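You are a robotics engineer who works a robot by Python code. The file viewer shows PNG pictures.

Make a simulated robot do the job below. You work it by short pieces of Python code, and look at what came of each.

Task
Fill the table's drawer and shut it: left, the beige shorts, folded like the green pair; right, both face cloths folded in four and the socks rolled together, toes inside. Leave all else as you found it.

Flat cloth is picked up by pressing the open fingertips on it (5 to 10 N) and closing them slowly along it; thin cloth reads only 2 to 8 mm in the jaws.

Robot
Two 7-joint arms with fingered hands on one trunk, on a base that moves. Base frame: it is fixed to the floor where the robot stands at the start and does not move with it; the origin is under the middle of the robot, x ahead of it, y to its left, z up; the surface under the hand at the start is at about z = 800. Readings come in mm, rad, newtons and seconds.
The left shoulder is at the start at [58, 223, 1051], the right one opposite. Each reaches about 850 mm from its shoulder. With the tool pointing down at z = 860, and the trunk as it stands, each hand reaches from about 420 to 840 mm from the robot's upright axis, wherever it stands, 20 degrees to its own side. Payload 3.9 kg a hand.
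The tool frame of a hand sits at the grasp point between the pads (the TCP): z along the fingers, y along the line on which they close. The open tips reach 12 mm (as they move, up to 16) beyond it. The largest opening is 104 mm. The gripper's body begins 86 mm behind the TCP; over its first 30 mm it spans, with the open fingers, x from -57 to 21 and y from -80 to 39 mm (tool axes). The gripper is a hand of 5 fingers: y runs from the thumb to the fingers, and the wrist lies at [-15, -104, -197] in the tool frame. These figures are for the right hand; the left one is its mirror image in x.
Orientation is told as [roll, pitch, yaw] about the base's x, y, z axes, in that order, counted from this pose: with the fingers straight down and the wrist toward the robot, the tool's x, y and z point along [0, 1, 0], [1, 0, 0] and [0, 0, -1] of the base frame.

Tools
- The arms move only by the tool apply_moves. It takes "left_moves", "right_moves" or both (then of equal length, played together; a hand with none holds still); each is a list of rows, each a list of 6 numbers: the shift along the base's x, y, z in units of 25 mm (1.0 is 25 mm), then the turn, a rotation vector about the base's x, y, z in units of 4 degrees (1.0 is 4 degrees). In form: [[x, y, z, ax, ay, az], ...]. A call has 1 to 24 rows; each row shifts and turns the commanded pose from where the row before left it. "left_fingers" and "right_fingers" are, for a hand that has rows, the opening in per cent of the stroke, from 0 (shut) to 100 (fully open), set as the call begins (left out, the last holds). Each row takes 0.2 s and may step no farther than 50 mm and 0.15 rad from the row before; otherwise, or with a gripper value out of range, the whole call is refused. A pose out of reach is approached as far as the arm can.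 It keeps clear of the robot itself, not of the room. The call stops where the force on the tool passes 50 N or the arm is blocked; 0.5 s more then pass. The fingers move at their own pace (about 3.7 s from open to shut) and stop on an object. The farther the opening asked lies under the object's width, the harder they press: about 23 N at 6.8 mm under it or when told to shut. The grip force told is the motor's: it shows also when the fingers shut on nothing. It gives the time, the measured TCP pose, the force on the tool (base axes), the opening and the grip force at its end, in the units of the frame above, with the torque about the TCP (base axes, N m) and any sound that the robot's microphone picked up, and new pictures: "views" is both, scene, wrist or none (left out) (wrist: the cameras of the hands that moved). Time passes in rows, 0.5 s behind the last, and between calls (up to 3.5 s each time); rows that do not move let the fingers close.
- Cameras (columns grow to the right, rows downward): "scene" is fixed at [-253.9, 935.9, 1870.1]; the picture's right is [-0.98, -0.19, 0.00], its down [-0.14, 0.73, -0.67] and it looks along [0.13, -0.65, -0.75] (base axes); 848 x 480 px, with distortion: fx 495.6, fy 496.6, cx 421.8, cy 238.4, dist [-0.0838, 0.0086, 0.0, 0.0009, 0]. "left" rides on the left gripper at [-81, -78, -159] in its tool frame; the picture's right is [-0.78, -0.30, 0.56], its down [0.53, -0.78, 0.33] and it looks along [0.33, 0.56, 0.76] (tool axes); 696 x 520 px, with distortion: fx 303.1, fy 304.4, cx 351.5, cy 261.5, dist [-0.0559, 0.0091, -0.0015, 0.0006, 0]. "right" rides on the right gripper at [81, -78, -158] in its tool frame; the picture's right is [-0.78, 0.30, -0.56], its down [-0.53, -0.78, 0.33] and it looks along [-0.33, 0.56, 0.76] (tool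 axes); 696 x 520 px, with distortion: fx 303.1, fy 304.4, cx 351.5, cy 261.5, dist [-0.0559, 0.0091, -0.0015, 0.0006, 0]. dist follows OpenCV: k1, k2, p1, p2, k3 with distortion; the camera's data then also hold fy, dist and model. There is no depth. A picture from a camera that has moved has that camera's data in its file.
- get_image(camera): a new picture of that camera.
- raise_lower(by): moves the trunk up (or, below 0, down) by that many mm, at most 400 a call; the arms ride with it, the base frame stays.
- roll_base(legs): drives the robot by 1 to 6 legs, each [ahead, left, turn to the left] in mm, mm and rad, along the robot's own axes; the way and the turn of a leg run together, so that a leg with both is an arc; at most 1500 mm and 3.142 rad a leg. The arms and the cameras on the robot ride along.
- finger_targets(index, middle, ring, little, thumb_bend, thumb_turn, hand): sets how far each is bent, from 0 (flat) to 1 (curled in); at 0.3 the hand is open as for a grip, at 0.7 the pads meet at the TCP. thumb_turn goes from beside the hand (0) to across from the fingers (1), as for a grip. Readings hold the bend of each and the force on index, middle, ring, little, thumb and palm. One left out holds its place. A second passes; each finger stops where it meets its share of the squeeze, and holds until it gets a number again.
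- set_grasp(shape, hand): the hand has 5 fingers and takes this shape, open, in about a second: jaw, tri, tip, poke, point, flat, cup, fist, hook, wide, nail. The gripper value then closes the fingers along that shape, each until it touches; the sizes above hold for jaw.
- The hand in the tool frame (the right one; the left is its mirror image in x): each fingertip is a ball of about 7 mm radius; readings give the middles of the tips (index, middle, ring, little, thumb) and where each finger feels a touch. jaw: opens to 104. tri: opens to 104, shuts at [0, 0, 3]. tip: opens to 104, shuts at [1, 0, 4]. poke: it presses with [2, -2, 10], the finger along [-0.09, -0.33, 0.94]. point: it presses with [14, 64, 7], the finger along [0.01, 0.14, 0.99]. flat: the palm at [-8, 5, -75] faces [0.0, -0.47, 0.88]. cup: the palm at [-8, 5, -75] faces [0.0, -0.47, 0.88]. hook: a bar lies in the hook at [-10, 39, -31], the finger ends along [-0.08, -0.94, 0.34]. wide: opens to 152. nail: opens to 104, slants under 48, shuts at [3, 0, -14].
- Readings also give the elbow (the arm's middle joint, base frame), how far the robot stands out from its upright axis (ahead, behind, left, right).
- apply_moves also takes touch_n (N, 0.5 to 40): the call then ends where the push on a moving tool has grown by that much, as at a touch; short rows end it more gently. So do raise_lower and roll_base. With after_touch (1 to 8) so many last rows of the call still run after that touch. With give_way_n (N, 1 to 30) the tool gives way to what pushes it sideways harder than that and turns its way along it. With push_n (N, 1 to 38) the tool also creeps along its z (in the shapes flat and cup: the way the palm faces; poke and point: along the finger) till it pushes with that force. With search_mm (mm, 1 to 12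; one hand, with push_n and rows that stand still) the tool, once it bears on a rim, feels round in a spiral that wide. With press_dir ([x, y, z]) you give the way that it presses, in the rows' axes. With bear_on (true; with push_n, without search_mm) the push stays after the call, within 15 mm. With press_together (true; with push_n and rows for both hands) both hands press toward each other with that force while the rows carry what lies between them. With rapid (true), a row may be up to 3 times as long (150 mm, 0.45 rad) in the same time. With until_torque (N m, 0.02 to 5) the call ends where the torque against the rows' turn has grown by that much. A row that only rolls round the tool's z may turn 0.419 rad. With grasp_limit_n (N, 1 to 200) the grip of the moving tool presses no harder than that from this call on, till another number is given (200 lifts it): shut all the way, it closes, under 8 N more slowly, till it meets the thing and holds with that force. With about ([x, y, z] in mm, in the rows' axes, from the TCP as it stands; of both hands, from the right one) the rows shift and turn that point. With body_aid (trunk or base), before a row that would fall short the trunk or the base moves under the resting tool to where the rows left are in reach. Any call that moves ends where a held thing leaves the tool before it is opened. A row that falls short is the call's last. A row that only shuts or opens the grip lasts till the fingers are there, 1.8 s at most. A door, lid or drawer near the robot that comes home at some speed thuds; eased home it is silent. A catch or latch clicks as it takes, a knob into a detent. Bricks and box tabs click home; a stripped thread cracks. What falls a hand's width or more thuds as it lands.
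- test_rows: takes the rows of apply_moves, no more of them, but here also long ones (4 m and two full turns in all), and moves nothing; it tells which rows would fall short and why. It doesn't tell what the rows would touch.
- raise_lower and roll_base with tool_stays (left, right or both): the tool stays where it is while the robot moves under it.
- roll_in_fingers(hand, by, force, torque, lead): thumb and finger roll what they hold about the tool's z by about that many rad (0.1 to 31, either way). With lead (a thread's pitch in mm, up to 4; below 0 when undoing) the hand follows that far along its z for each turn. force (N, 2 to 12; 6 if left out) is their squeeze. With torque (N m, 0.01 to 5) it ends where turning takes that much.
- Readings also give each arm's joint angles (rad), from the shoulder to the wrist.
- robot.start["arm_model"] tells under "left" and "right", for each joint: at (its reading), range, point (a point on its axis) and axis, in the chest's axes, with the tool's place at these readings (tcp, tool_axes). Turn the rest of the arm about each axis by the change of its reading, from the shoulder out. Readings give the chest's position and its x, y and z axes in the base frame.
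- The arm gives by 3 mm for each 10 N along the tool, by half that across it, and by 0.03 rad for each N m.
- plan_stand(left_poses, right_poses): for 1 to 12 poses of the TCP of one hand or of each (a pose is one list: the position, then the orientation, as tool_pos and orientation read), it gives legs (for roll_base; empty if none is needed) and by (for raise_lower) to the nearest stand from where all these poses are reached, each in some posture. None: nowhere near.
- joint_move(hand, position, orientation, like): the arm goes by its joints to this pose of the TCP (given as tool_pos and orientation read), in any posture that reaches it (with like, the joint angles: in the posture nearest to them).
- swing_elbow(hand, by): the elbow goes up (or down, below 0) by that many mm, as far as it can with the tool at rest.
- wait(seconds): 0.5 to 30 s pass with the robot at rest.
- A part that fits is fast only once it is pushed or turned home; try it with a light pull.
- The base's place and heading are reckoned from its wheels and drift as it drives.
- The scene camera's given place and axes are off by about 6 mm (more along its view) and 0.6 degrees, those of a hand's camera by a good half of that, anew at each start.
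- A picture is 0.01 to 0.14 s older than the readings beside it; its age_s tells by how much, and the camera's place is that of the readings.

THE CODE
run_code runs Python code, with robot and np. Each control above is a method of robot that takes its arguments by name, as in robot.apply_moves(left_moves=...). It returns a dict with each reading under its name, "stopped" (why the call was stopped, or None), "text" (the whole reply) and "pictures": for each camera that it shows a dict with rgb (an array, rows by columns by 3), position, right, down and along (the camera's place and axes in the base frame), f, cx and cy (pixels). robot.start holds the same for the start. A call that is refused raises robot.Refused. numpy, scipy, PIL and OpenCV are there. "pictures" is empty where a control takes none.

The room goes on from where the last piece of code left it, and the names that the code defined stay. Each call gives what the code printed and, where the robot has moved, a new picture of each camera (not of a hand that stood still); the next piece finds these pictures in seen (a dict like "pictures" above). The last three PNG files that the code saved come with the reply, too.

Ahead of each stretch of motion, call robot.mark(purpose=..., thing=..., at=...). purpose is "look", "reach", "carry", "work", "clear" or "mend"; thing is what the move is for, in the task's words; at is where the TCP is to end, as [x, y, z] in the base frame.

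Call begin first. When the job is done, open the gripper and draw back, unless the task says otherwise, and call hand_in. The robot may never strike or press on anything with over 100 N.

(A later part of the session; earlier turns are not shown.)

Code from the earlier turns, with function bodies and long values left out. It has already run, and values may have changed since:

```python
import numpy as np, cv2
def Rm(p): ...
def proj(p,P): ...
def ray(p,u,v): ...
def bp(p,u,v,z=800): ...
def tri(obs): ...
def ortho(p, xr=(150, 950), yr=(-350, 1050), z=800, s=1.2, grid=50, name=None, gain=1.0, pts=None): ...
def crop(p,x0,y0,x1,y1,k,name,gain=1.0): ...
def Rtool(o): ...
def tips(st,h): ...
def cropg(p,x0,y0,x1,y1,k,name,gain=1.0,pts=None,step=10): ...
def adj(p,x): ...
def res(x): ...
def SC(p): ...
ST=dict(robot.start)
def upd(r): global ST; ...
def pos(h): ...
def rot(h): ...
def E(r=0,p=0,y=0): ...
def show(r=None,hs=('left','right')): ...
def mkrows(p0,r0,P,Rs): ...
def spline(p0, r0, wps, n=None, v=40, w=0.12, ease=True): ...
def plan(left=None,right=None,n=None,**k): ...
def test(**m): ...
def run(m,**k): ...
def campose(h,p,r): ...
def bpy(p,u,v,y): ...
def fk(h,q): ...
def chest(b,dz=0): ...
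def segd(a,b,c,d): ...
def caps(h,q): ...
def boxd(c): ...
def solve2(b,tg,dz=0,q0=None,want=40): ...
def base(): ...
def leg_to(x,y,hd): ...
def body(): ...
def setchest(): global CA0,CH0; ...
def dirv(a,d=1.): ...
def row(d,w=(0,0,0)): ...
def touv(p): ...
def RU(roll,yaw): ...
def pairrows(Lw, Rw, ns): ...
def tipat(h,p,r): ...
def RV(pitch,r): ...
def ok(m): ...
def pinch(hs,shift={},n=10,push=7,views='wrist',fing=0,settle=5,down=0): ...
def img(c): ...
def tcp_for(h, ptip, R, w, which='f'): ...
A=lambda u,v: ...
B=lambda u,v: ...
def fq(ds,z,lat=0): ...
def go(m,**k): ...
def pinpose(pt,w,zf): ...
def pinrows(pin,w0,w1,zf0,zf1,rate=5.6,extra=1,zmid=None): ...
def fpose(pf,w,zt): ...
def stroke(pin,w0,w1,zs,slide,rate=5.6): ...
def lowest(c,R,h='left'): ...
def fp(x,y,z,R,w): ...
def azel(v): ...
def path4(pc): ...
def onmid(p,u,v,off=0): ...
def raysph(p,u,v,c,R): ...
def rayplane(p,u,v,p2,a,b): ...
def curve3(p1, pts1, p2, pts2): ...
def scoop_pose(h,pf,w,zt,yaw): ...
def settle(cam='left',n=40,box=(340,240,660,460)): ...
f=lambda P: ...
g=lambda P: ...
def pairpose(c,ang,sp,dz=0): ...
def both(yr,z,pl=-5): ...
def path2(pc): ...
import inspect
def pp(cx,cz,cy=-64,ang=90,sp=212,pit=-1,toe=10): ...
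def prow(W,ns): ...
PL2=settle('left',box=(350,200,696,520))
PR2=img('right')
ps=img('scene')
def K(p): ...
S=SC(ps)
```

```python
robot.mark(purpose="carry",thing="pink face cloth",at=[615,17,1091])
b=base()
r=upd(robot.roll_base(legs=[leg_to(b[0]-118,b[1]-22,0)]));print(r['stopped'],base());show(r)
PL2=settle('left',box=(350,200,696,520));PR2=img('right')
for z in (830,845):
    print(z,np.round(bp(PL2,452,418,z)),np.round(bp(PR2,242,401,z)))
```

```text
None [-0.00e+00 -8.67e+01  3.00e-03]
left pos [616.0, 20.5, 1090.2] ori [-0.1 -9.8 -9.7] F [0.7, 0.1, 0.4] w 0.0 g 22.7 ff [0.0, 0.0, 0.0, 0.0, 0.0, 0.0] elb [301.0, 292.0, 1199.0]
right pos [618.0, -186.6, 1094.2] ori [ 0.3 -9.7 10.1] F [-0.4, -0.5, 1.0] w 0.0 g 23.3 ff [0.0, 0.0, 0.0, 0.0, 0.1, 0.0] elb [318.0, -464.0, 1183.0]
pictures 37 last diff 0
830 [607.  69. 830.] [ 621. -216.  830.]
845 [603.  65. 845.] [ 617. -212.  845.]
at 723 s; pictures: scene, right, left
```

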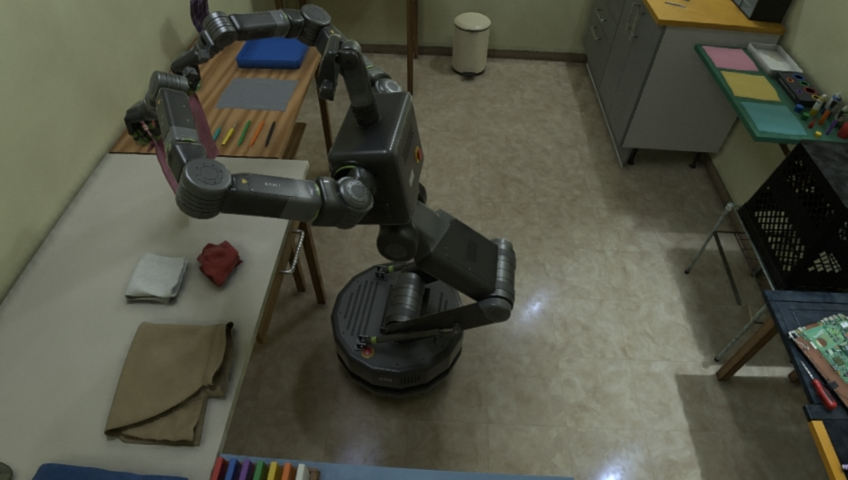

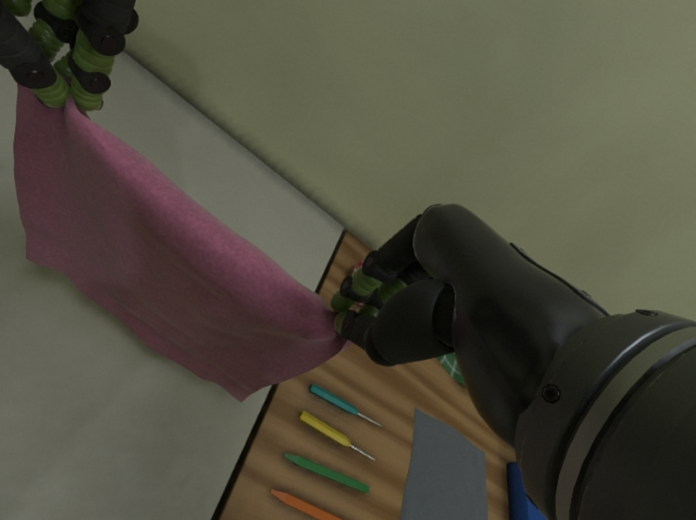

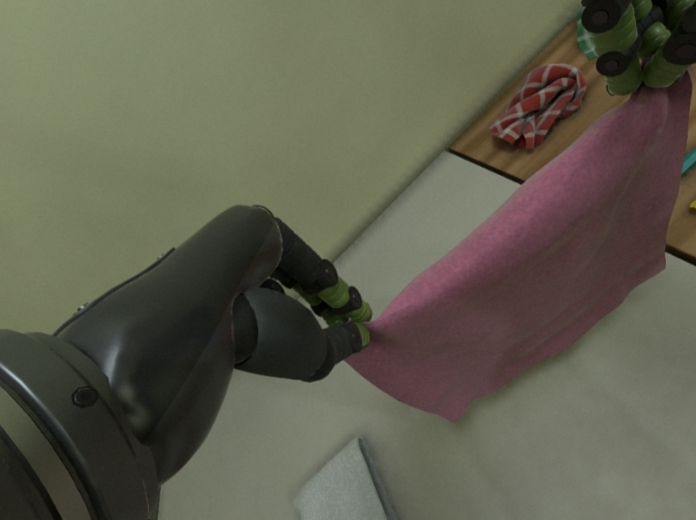

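```python
robot.mark(purpose="work",thing="pink face cloth",at=[440,20,917])
KW=dict(sp=207,cy=-83)
m=prow([(608,1054,dict(pit=-10,**KW)),(574,1036,dict(pit=-9,**KW)),(505,976,dict(pit=-6,**KW)),(440,917,dict(pit=-3,**KW))],[4,4,6,7])
r=go(m);show(r)
PL2=settle('left',box=(350,200,696,520));PR2=img('right')
ortho(PL2,(380,700),(-260,160),804,2.2,name='a.png',gain=1.7)
ortho(PR2,(380,700),(-260,160),804,2.2,name='b.png',gain=1.7)
```

```text
left pos [439.1, 20.9, 917.1] ori [ -0.1  -3.1 -10. ] F [0.3, 0.1, 0.4] w 0.0 g 22.9 ff [0.0, 0.1, 0.0, 0.1, 0.0, 0.0] elb [279.0, 353.0, 1150.0]
right pos [439.4, -186.5, 917.1] ori [ 0.1 -3.2 10. ] F [-0.5, -0.4, 1.7] w 0.0 g 22.6 ff [0.0, 0.1, 0.0, 0.0, 0.0, 0.1] elb [299.0, -523.0, 1128.0]
pictures 17 last diff 0
at 727 s; pictures: scene, right, left, a.png, b.png
```

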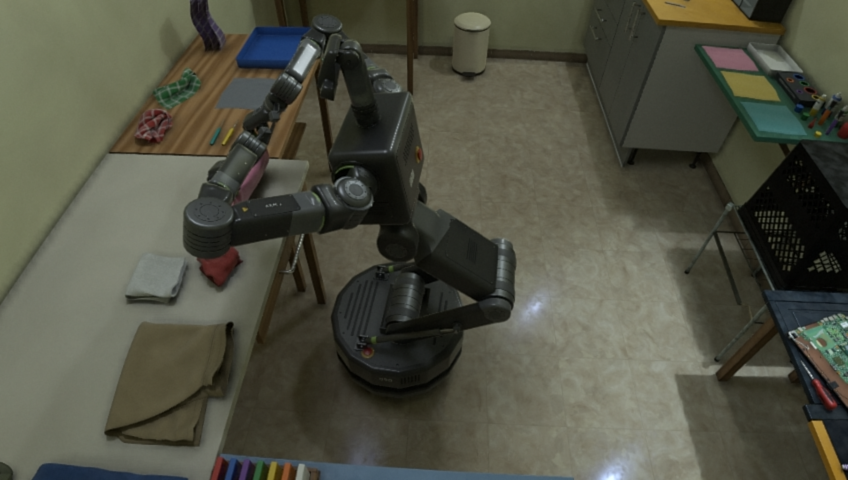

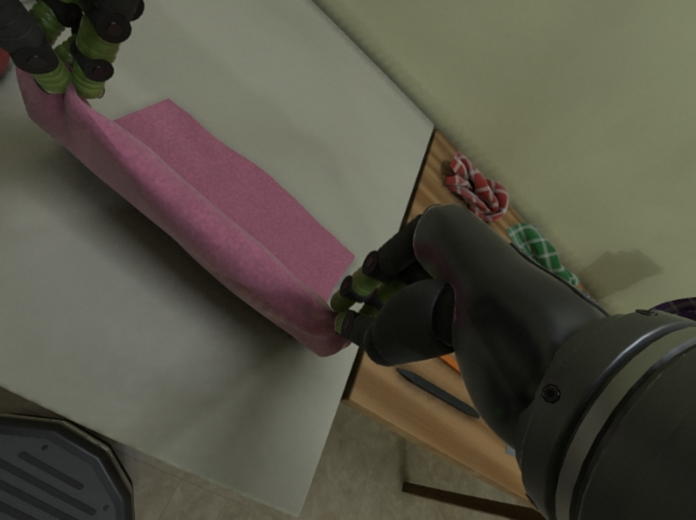

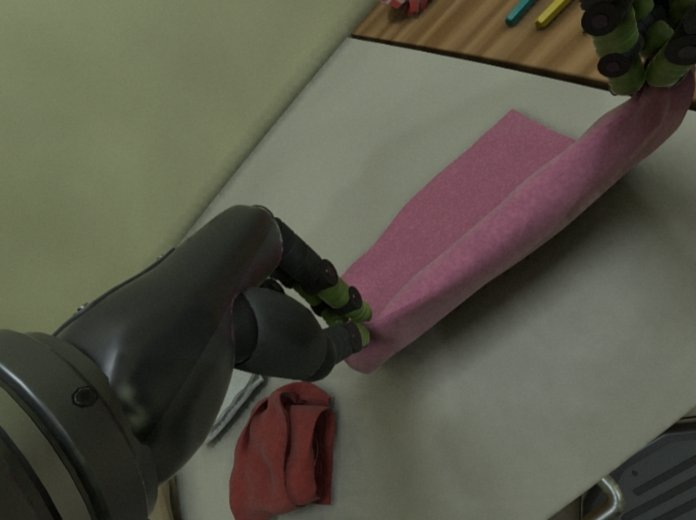

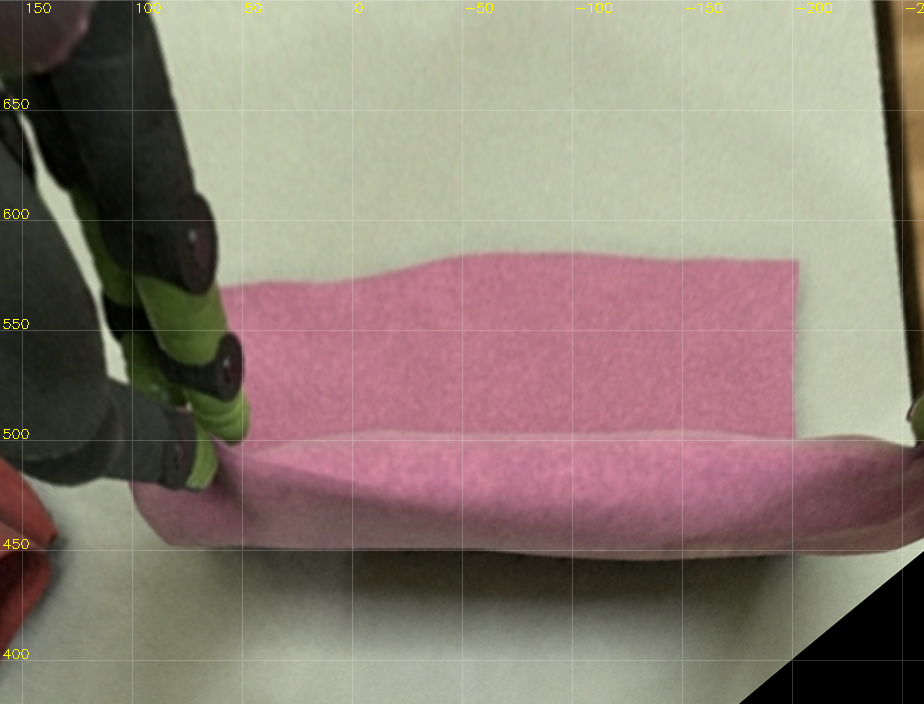

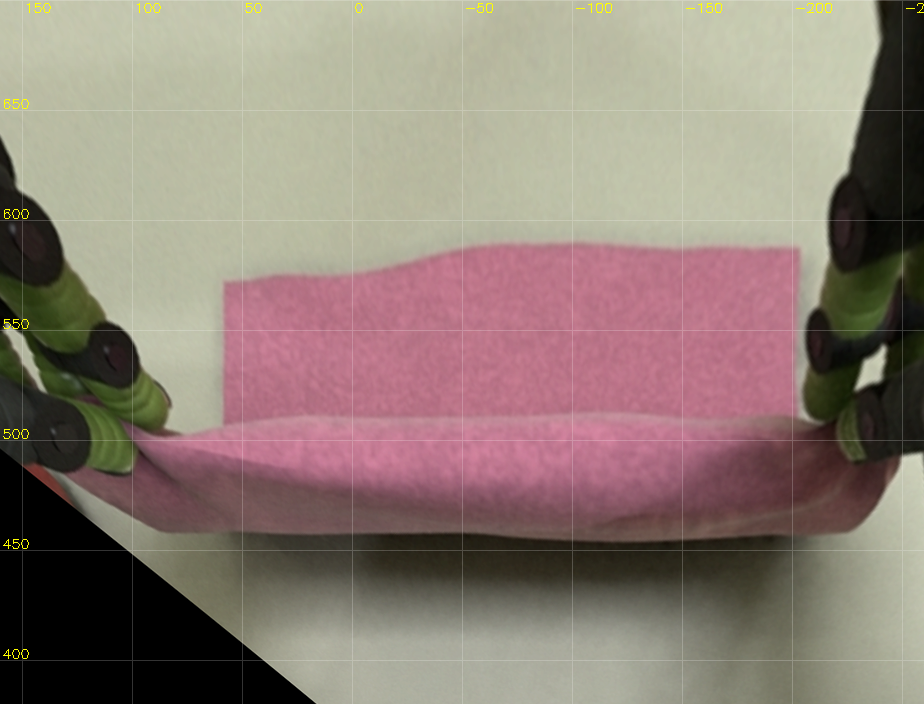

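```python
robot.mark(purpose="work",thing="pink face cloth",at=[536,28,824])
m=prow([(492,907,dict(pit=-8,sp=209,cy=-80,ang=92)),(530,880,dict(pit=-14,sp=210,cy=-77,ang=94)),(553,855,dict(pit=-16,sp=210,cy=-76,ang=94.5))],[5,4,4])
r=go(m);show(r)
PL2=settle('left',box=(350,200,696,520));PR2=img('right')
ortho(PL2,(380,700),(-260,160),804,2.2,name='a.png',gain=1.7)
ortho(PR2,(380,700),(-260,160),804,2.2,name='b.png',gain=1.7)
```

```text
left pos [544.8, 28.4, 854.6] ori [ -0.1 -15.8  -5.3] F [0.3, 0.2, 0.5] w 0.0 g 22.7 ff [0.0, 0.1, 0.1, 0.0, 0.0, 0.0] elb [310.0, 339.0, 1098.0]
right pos [561.7, -181.1, 855.2] ori [ -0.2 -15.8  14.6] F [-0.3, 0.0, 0.9] w 0.0 g 23.1 ff [0.0, 0.0, 0.1, 0.0, 0.0, 0.1] elb [318.0, -517.0, 1070.0]
pictures 7 last diff 0
at 731 s; pictures: scene, right, left, a.png, b.png
```

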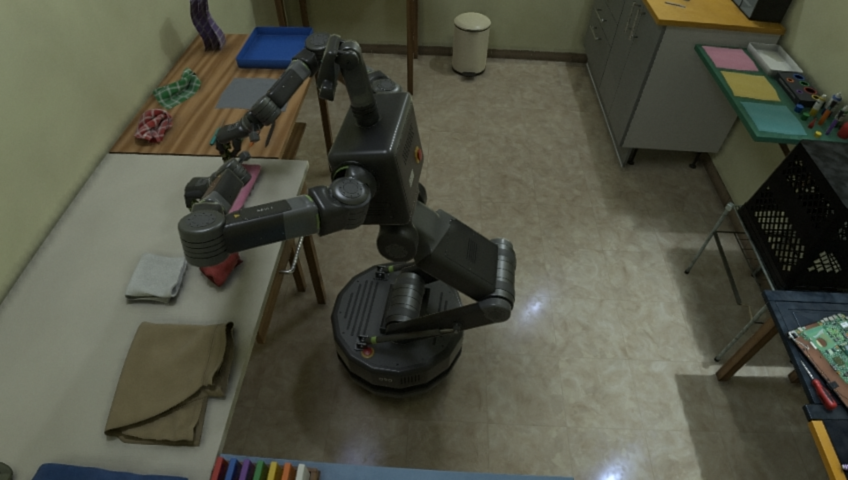

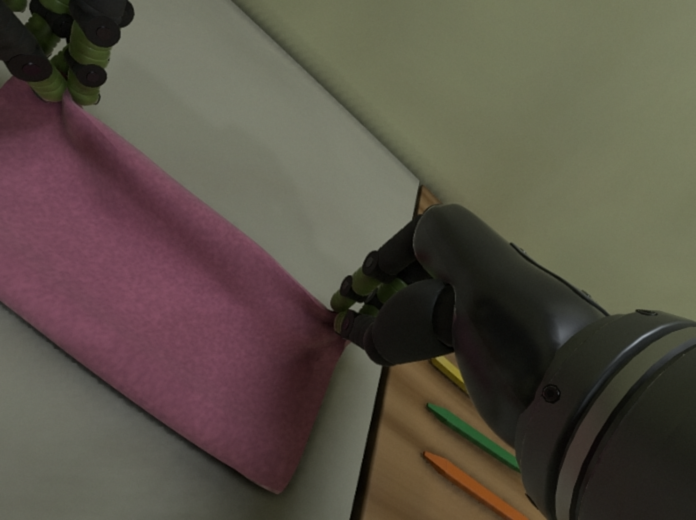

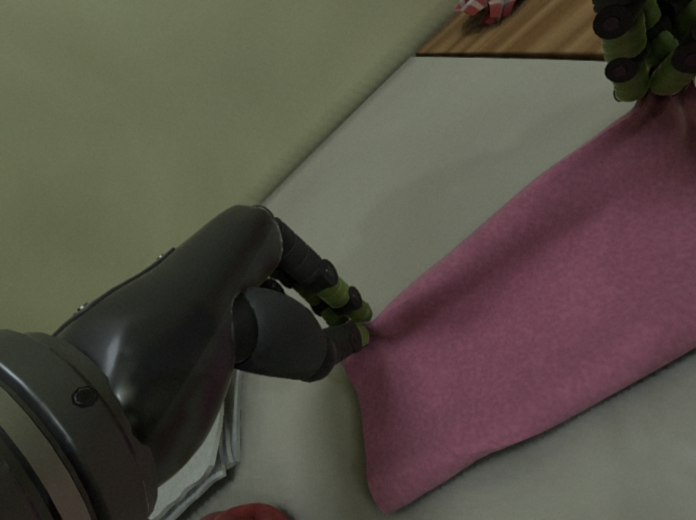

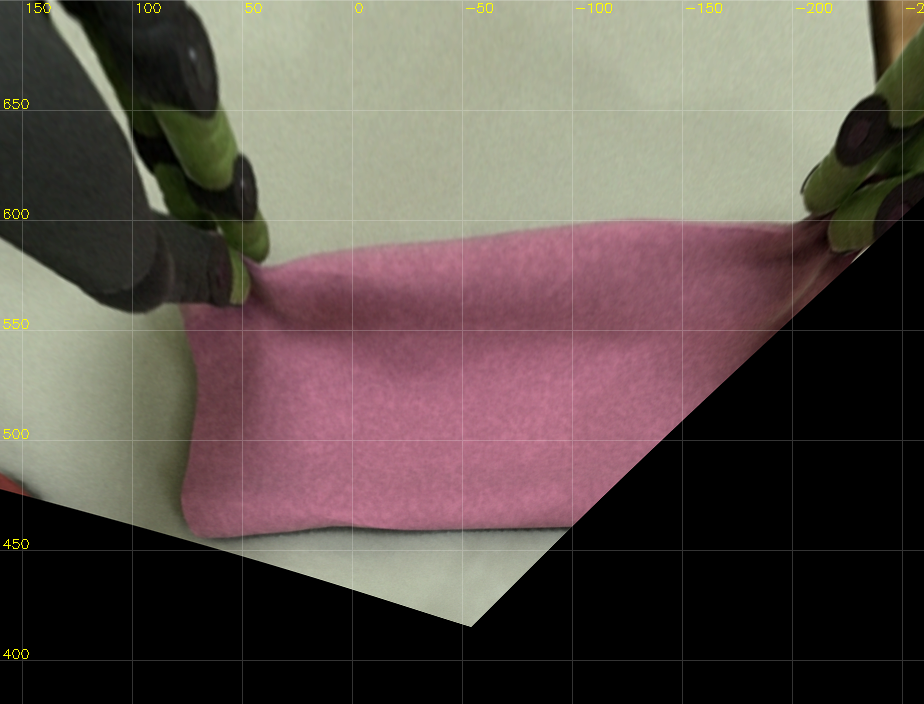

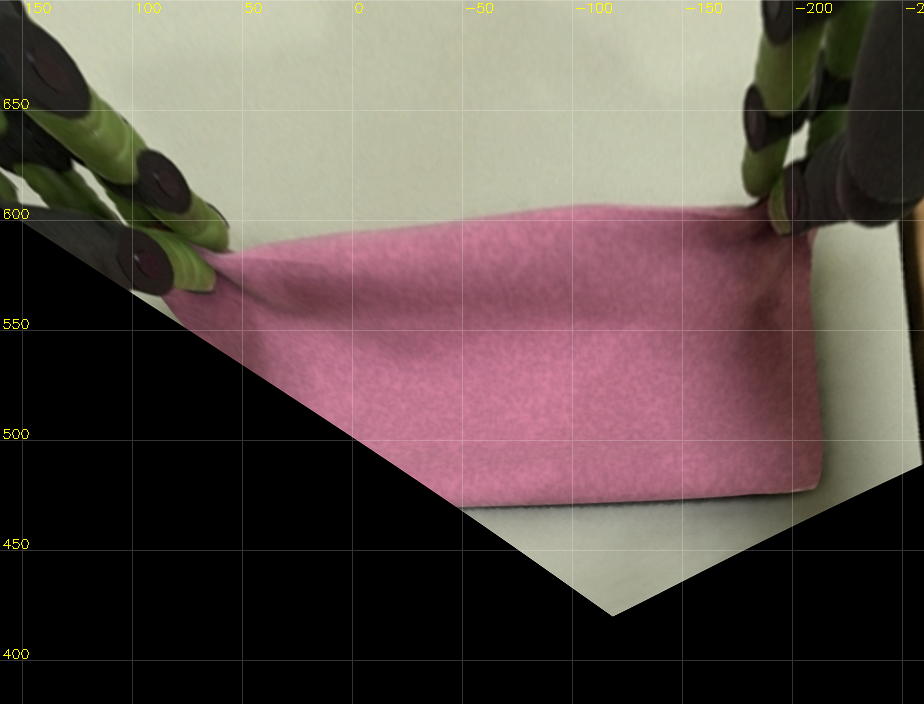

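```python
m=prow([(551,838,dict(pit=-15,sp=210,cy=-76,ang=94.3)),(544,825,dict(pit=-12,sp=210,cy=-76,ang=94))],[3,4])
r=go(m);show(r)
PL2=settle('left',box=(350,200,696,520));PR2=img('right')
ortho(PL2,(380,700),(-260,160),808,2.2,name='a.png',gain=1.7)
ortho(PR2,(380,700),(-260,160),808,2.2,name='b.png',gain=1.7)
```

```text
left pos [536.7, 28.5, 825.6] ori [  0.  -12.3  -6. ] F [0.9, -0.2, 1.5] w 0.0 g 23.2 ff [0.0, 0.0, 0.0, 0.0, 0.1, 0.1] elb [314.0, 336.0, 1090.0]
right pos [551.0, -180.3, 825.3] ori [ -0.2 -12.   14.1] F [-0.3, -0.2, 3.5] w 0.0 g 23.2 ff [0.0, 0.0, 0.0, 0.1, 0.1, 0.1] elb [323.0, -511.0, 1062.0]
pictures 15 last diff 0
at 732 s; pictures: scene, right, left, a.png, b.png
```

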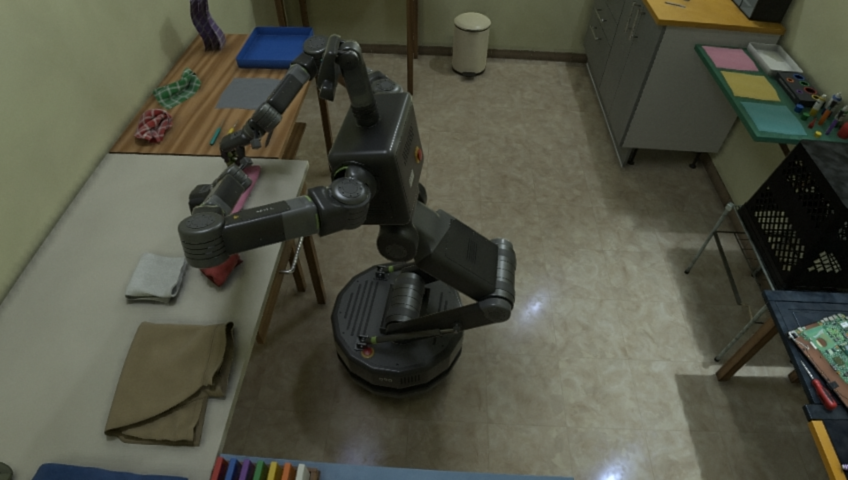

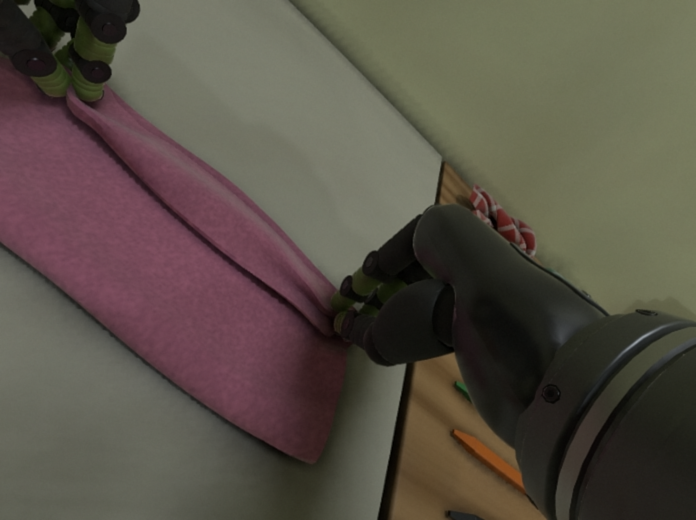

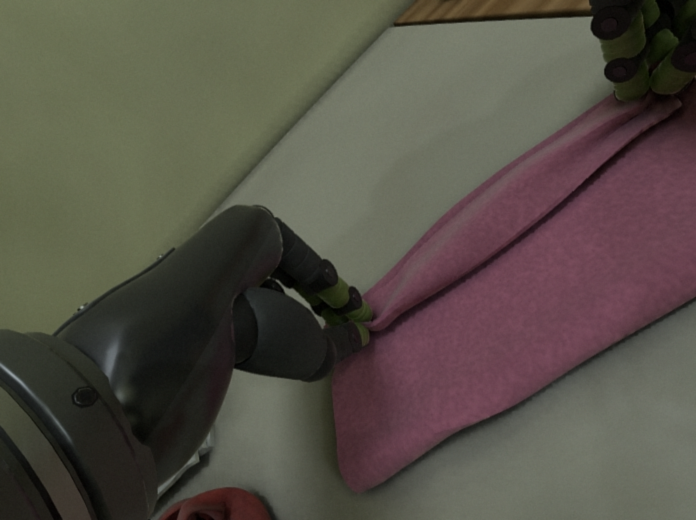

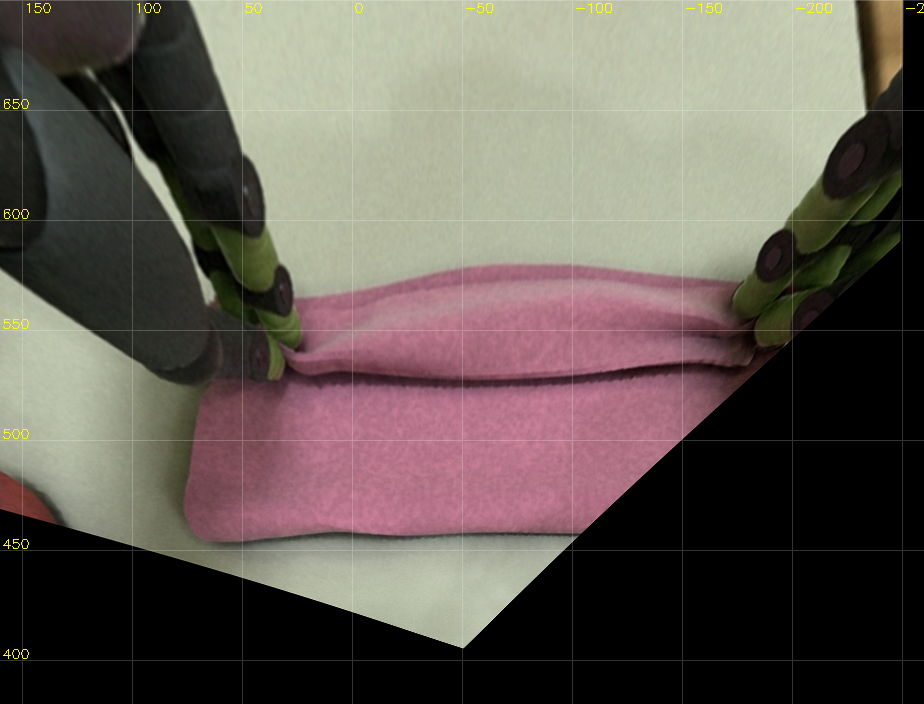

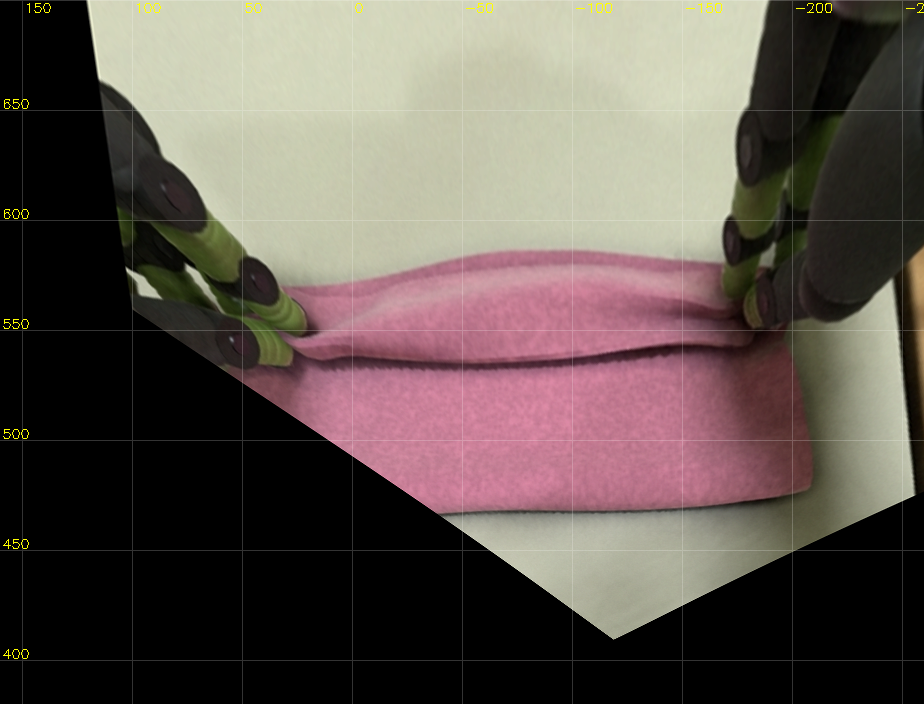

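```python
crop(PL2,340,70,696,360,2.8,'a.png',1.9);crop(PR2,30,60,386,360,2.8,'b.png',1.9)
ps=img('scene');crop(ps,170,130,290,250,7,'c.png',1.7)
```

```text
at 732 s; pictures: a.png, b.png, c.png
```

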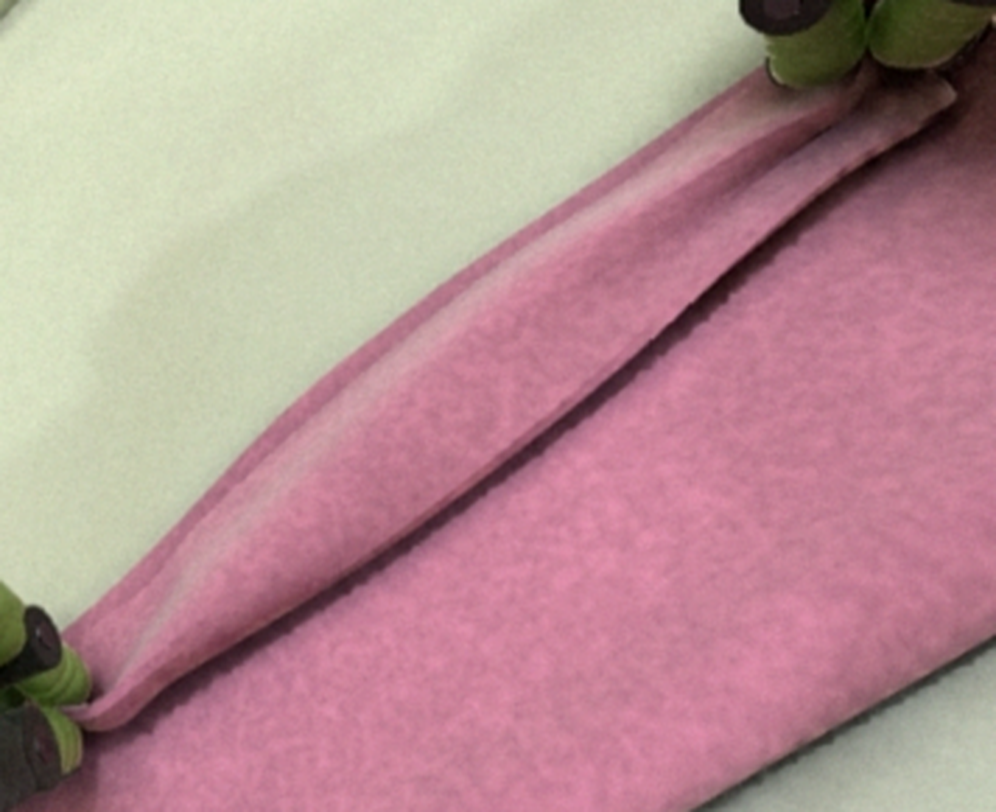

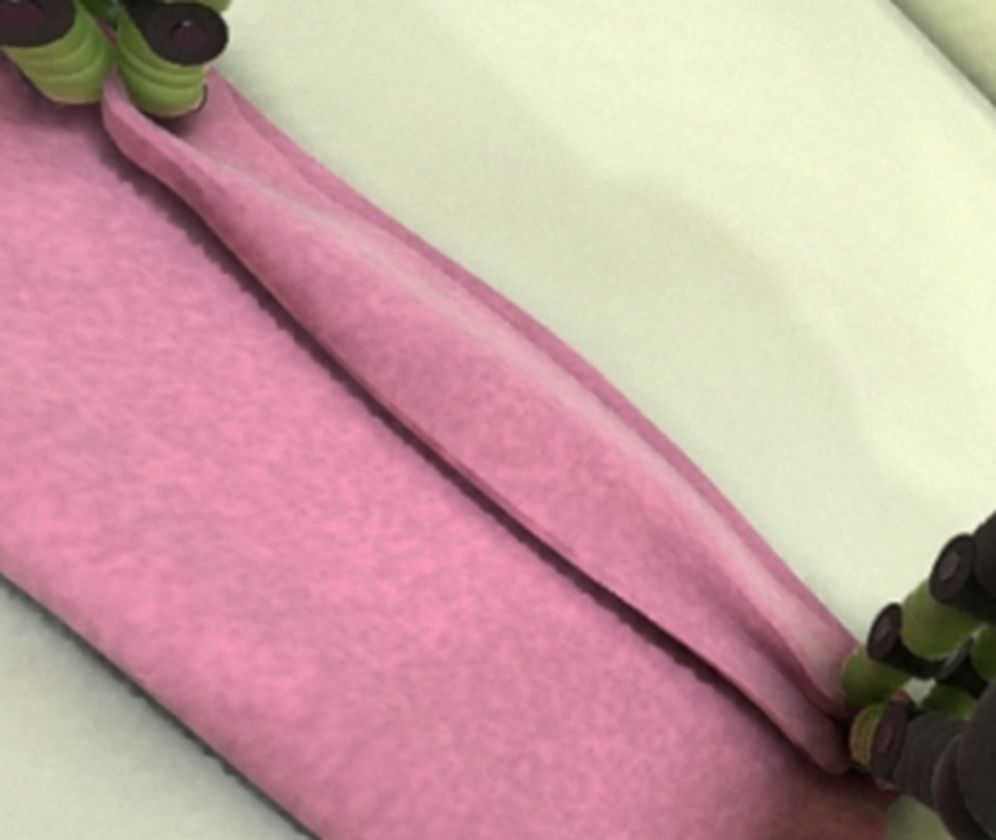

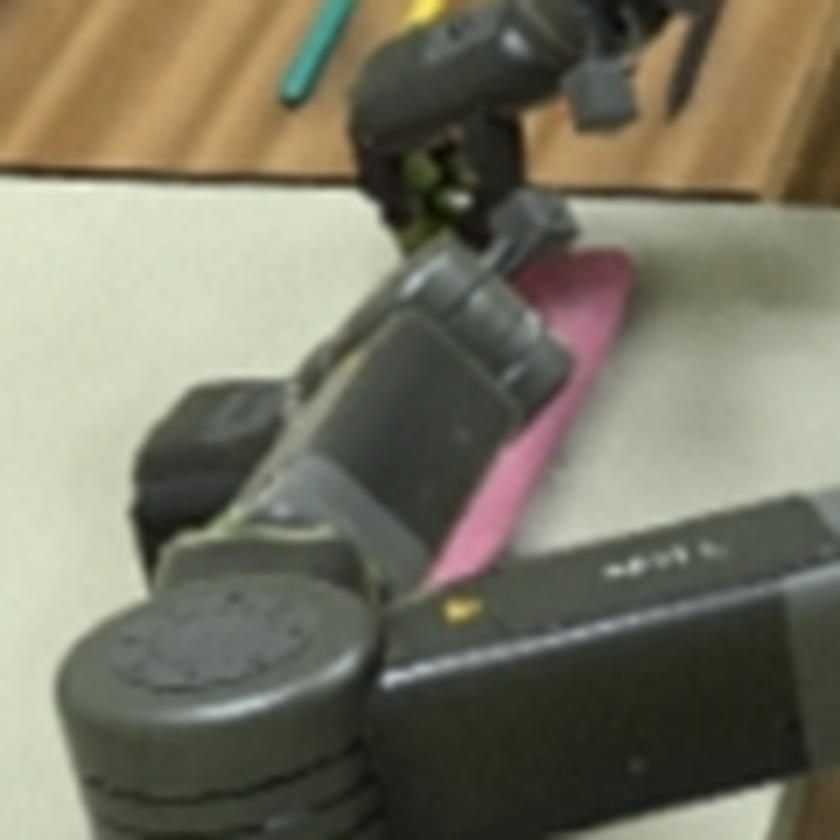

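```python
robot.mark(purpose="mend",thing="pink face cloth",at=[536,28,826])
Q=dict(sp=210,cy=-76,ang=94)
m=prow([(536,850,dict(pit=-12,**Q)),(495,888,dict(pit=-8,**Q)),(447,900,dict(pit=-4,**Q))],[3,4,5])
r=go(m);show(r)
PL2=settle('left',box=(350,200,696,520));PR2=img('right')
ortho(PL2,(380,700),(-260,160),804,2.2,name='a.png',gain=1.7)
ortho(PR2,(380,700),(-260,160),804,2.2,name='b.png',gain=1.7)
```

```text
left pos [440.0, 28.8, 899.2] ori [ 0.  -3.6 -6.1] F [0.5, -0.2, 0.2] w 0.0 g 23.1 ff [0.0, 0.1, 0.0, 0.0, 0.0, 0.0] elb [283.0, 351.0, 1145.0]
right pos [454.3, -181.3, 899.3] ori [ 0.4 -3.9 13.9] F [-0.2, -0.1, 1.4] w 0.0 g 23.2 ff [0.0, 0.0, 0.0, 0.1, 0.0, 0.0] elb [301.0, -525.0, 1118.0]
pictures 5 last diff 0
at 736 s; pictures: scene, right, left, a.png, b.png
```

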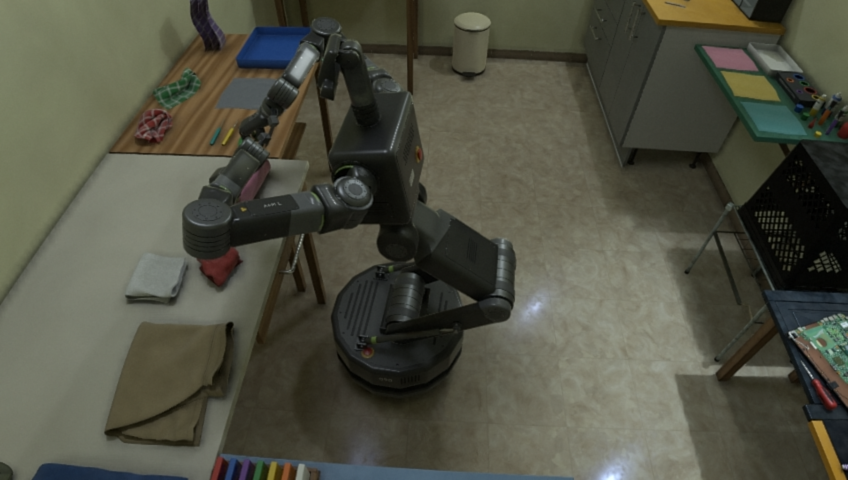

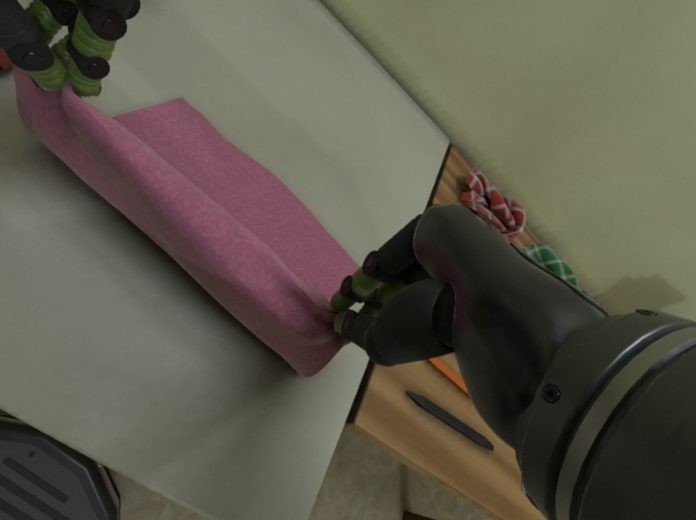

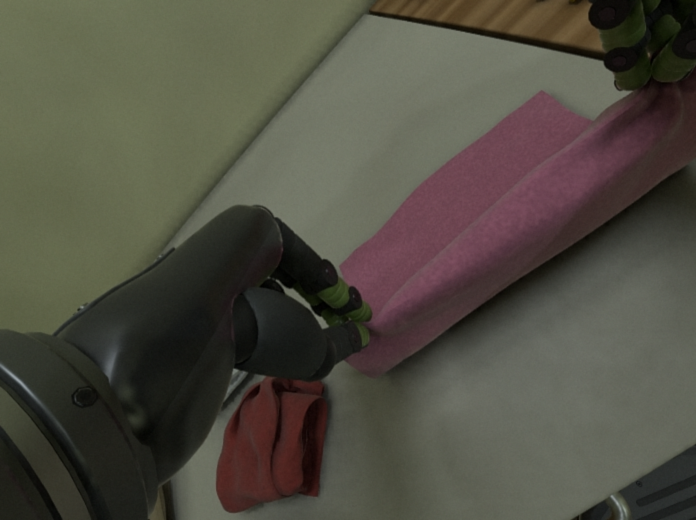

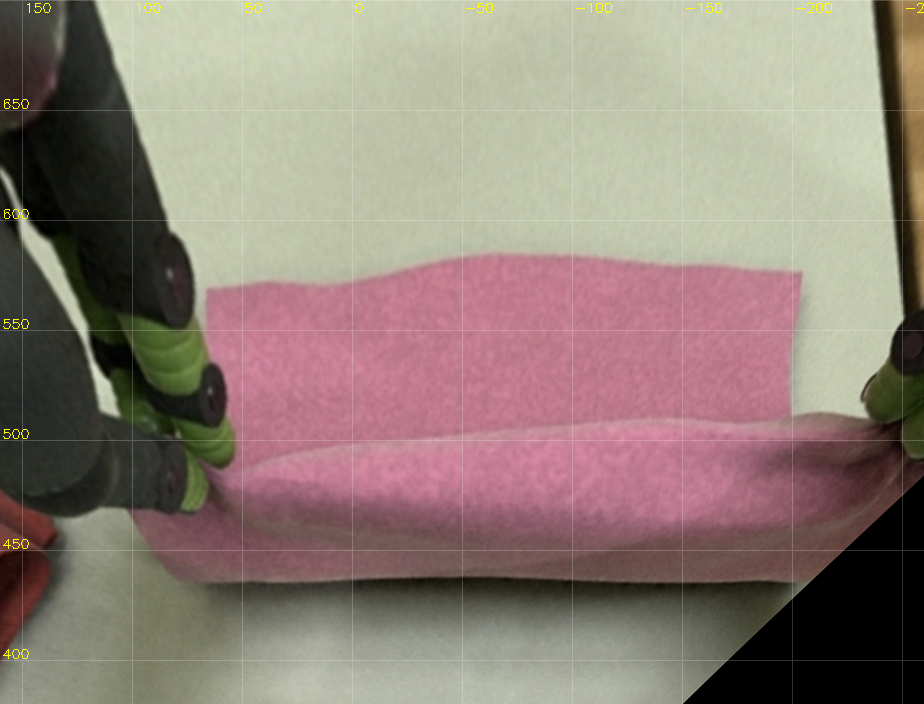

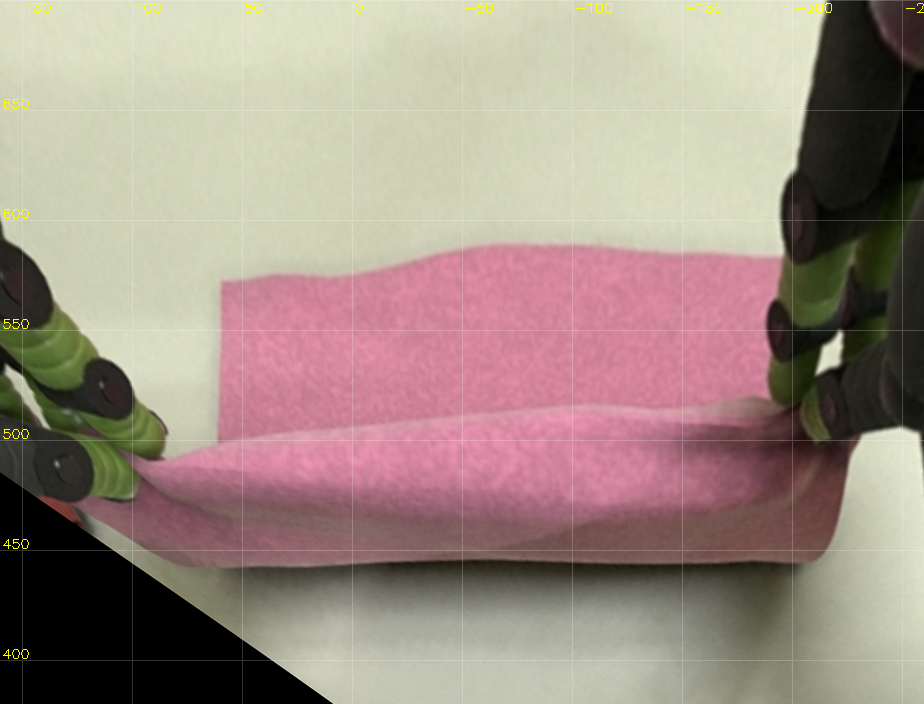

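```python
Q=dict(sp=210,cy=-74,ang=93)
m=prow([(481,886,dict(pit=-8,**Q)),(511,864,dict(pit=-12,**Q)),(534,842,dict(pit=-15,**Q)),(544,827,dict(pit=-13,**Q))],[4,3,3,3])
r=go(m);show(r)
PL2=settle('left',box=(350,200,696,520));PR2=img('right')
ortho(PL2,(380,700),(-260,160),808,2.2,name='a.png',gain=1.7)
ortho(PR2,(380,700),(-260,160),808,2.2,name='b.png',gain=1.7)
crop(PL2,340,70,696,360,2.8,'c.png',1.9)
```

```text
left pos [538.0, 31.2, 827.9] ori [  0.1 -13.3  -7. ] F [0.6, 0.0, 0.7] w 0.0 g 22.5 ff [0.1, 0.1, 0.1, 0.1, 0.1, 0.0] elb [310.0, 341.0, 1087.0]
right pos [549.7, -179.2, 826.9] ori [  0.  -13.4  13. ] F [-0.5, 0.2, 1.7] w 0.0 g 23.0 ff [0.0, 0.0, 0.1, 0.1, 0.0, 0.0] elb [323.0, -511.0, 1062.0]
pictures 8 last diff 0
at 739 s; pictures: scene, right, left, a.png, b.png, c.png
```

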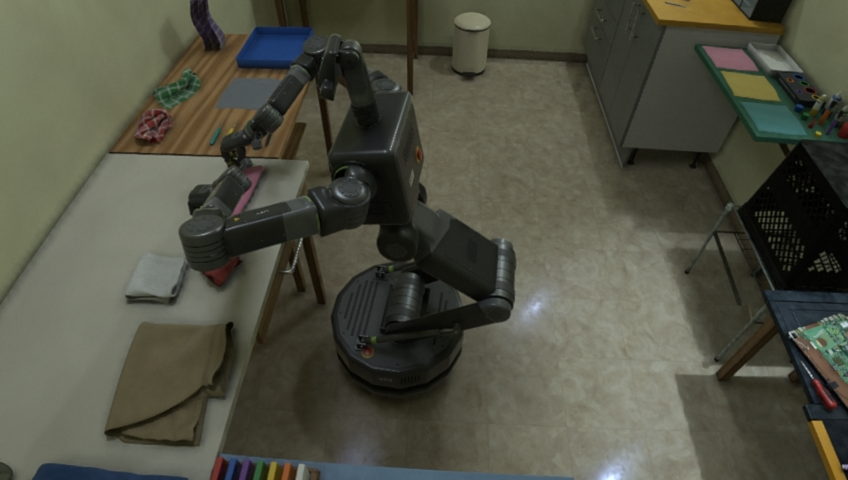

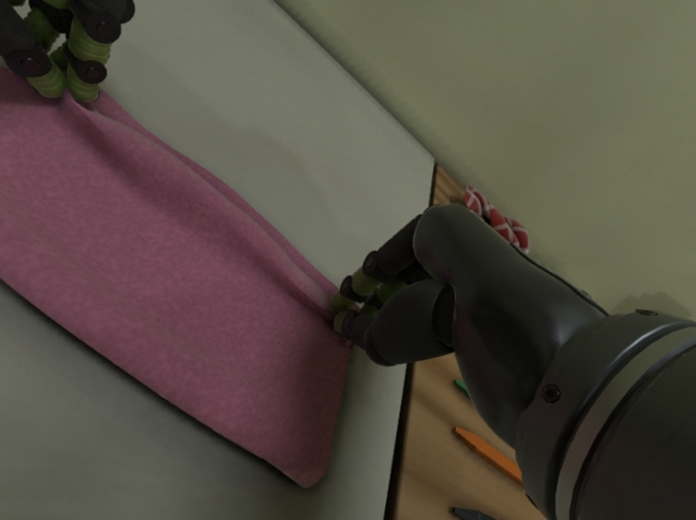

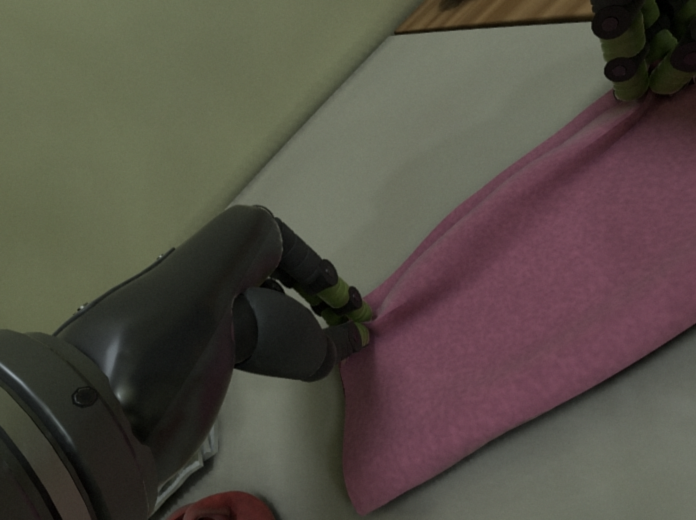

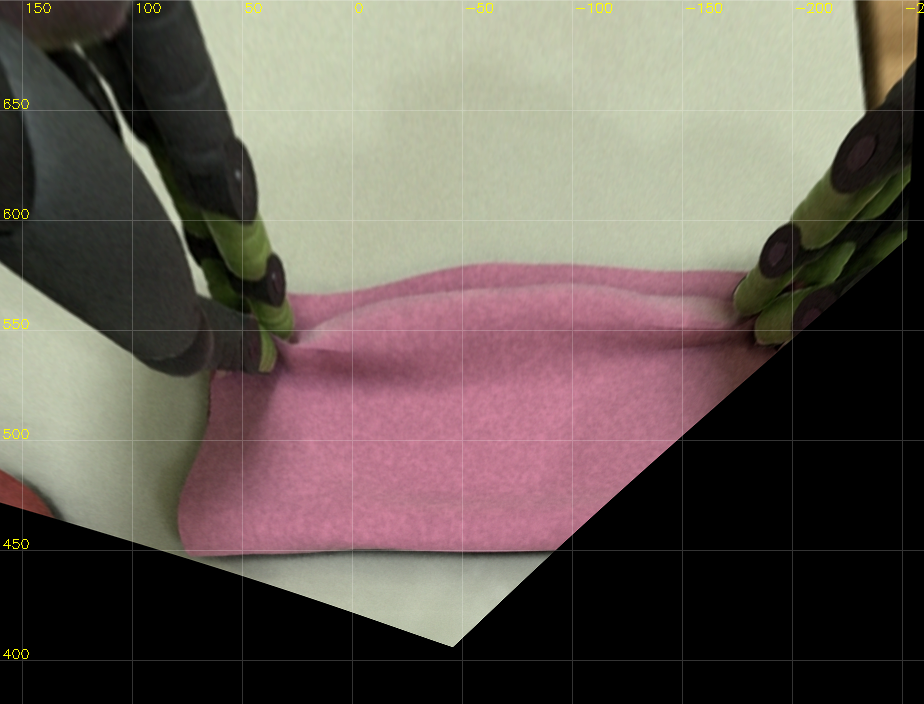

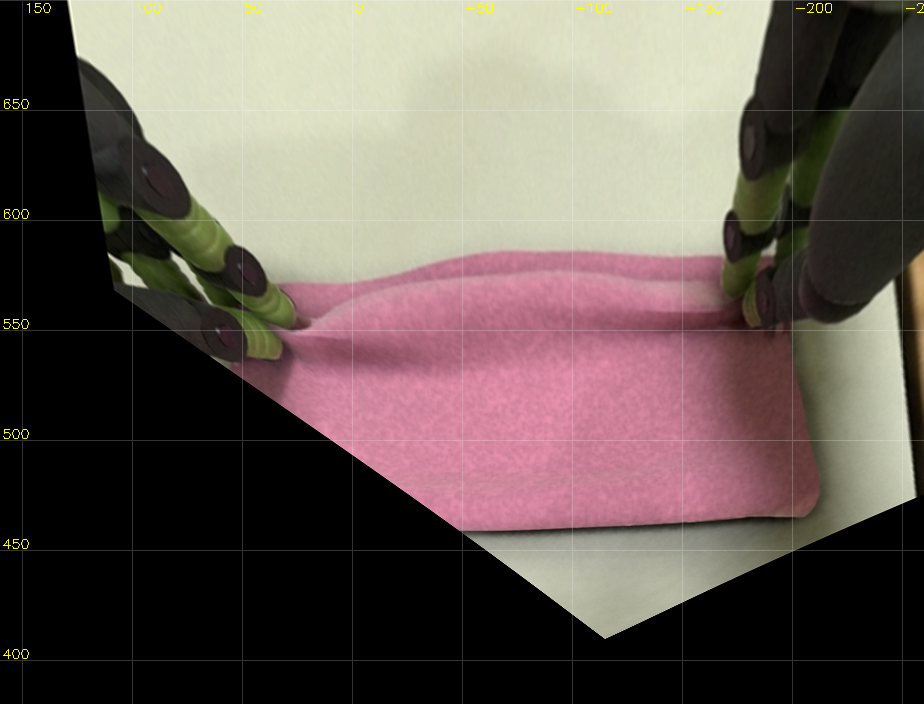

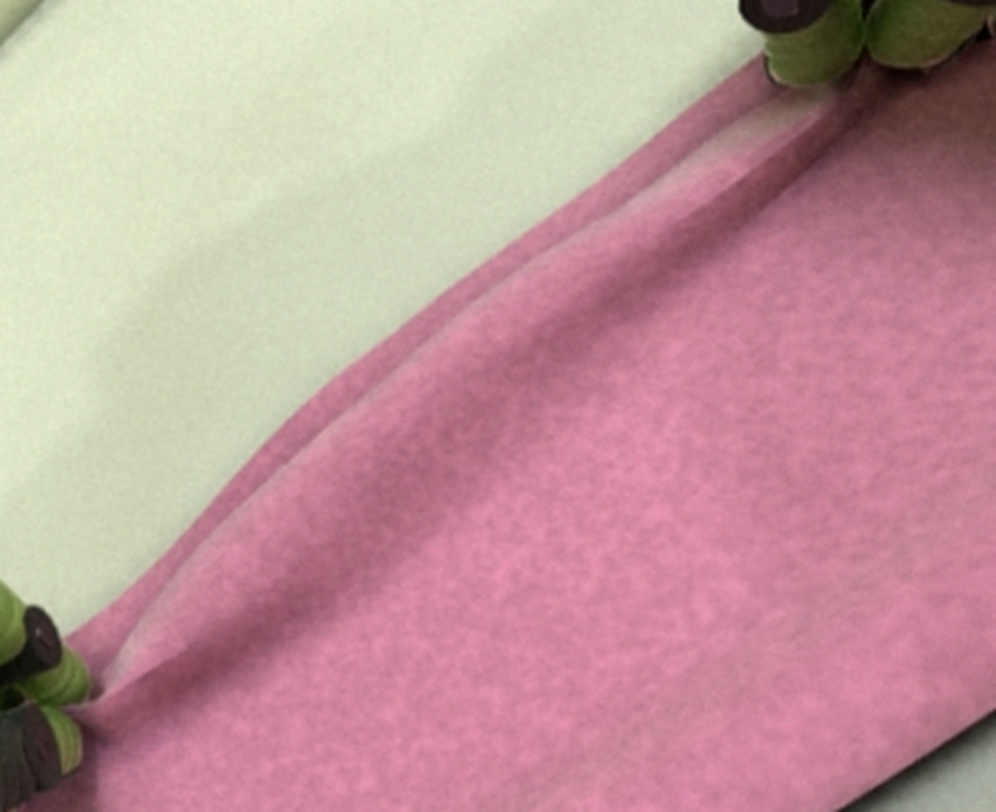

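```python
robot.mark(purpose="clear",thing="pink face cloth",at=[552,29,826])
pL=pos('left');pR=pos('right')
m=pairrows([(pL+dirv(-7,14)+[0,0,-2.5],E(0,-5,-7))],[(pR+dirv(13,14)+[0,0,-1],E(0,-5,13))],[6])
r=go(m,left_fingers=27,right_fingers=27);show(r)
PL2=settle('left',box=(350,100,696,520));PR2=img('right')
ortho(PL2,(380,700),(-260,160),808,2.2,name='a.png',gain=1.7)
ortho(PR2,(380,700),(-260,160),808,2.2,name='b.png',gain=1.7)
crop(PL2,300,70,696,400,2.5,'c.png',1.9)
```

```text
left pos [552.1, 29.3, 825.6] ori [ 0.1 -4.8 -7. ] F [0.3, 0.4, 0.5] w 30.2 g 0.2 ff [0.0, 0.1, 0.1, 0.0, 0.1, 0.0] elb [319.0, 326.0, 1102.0]
right pos [563.3, -176.1, 825.6] ori [-0.3 -4.8 13. ] F [-0.7, -0.5, 1.0] w 30.1 g 0.0 ff [0.1, 0.0, 0.1, 0.0, 0.0, 0.0] elb [335.0, -491.0, 1079.0]
pictures 9 last diff 0
at 741 s; pictures: scene, right, left, a.png, b.png, c.png
```

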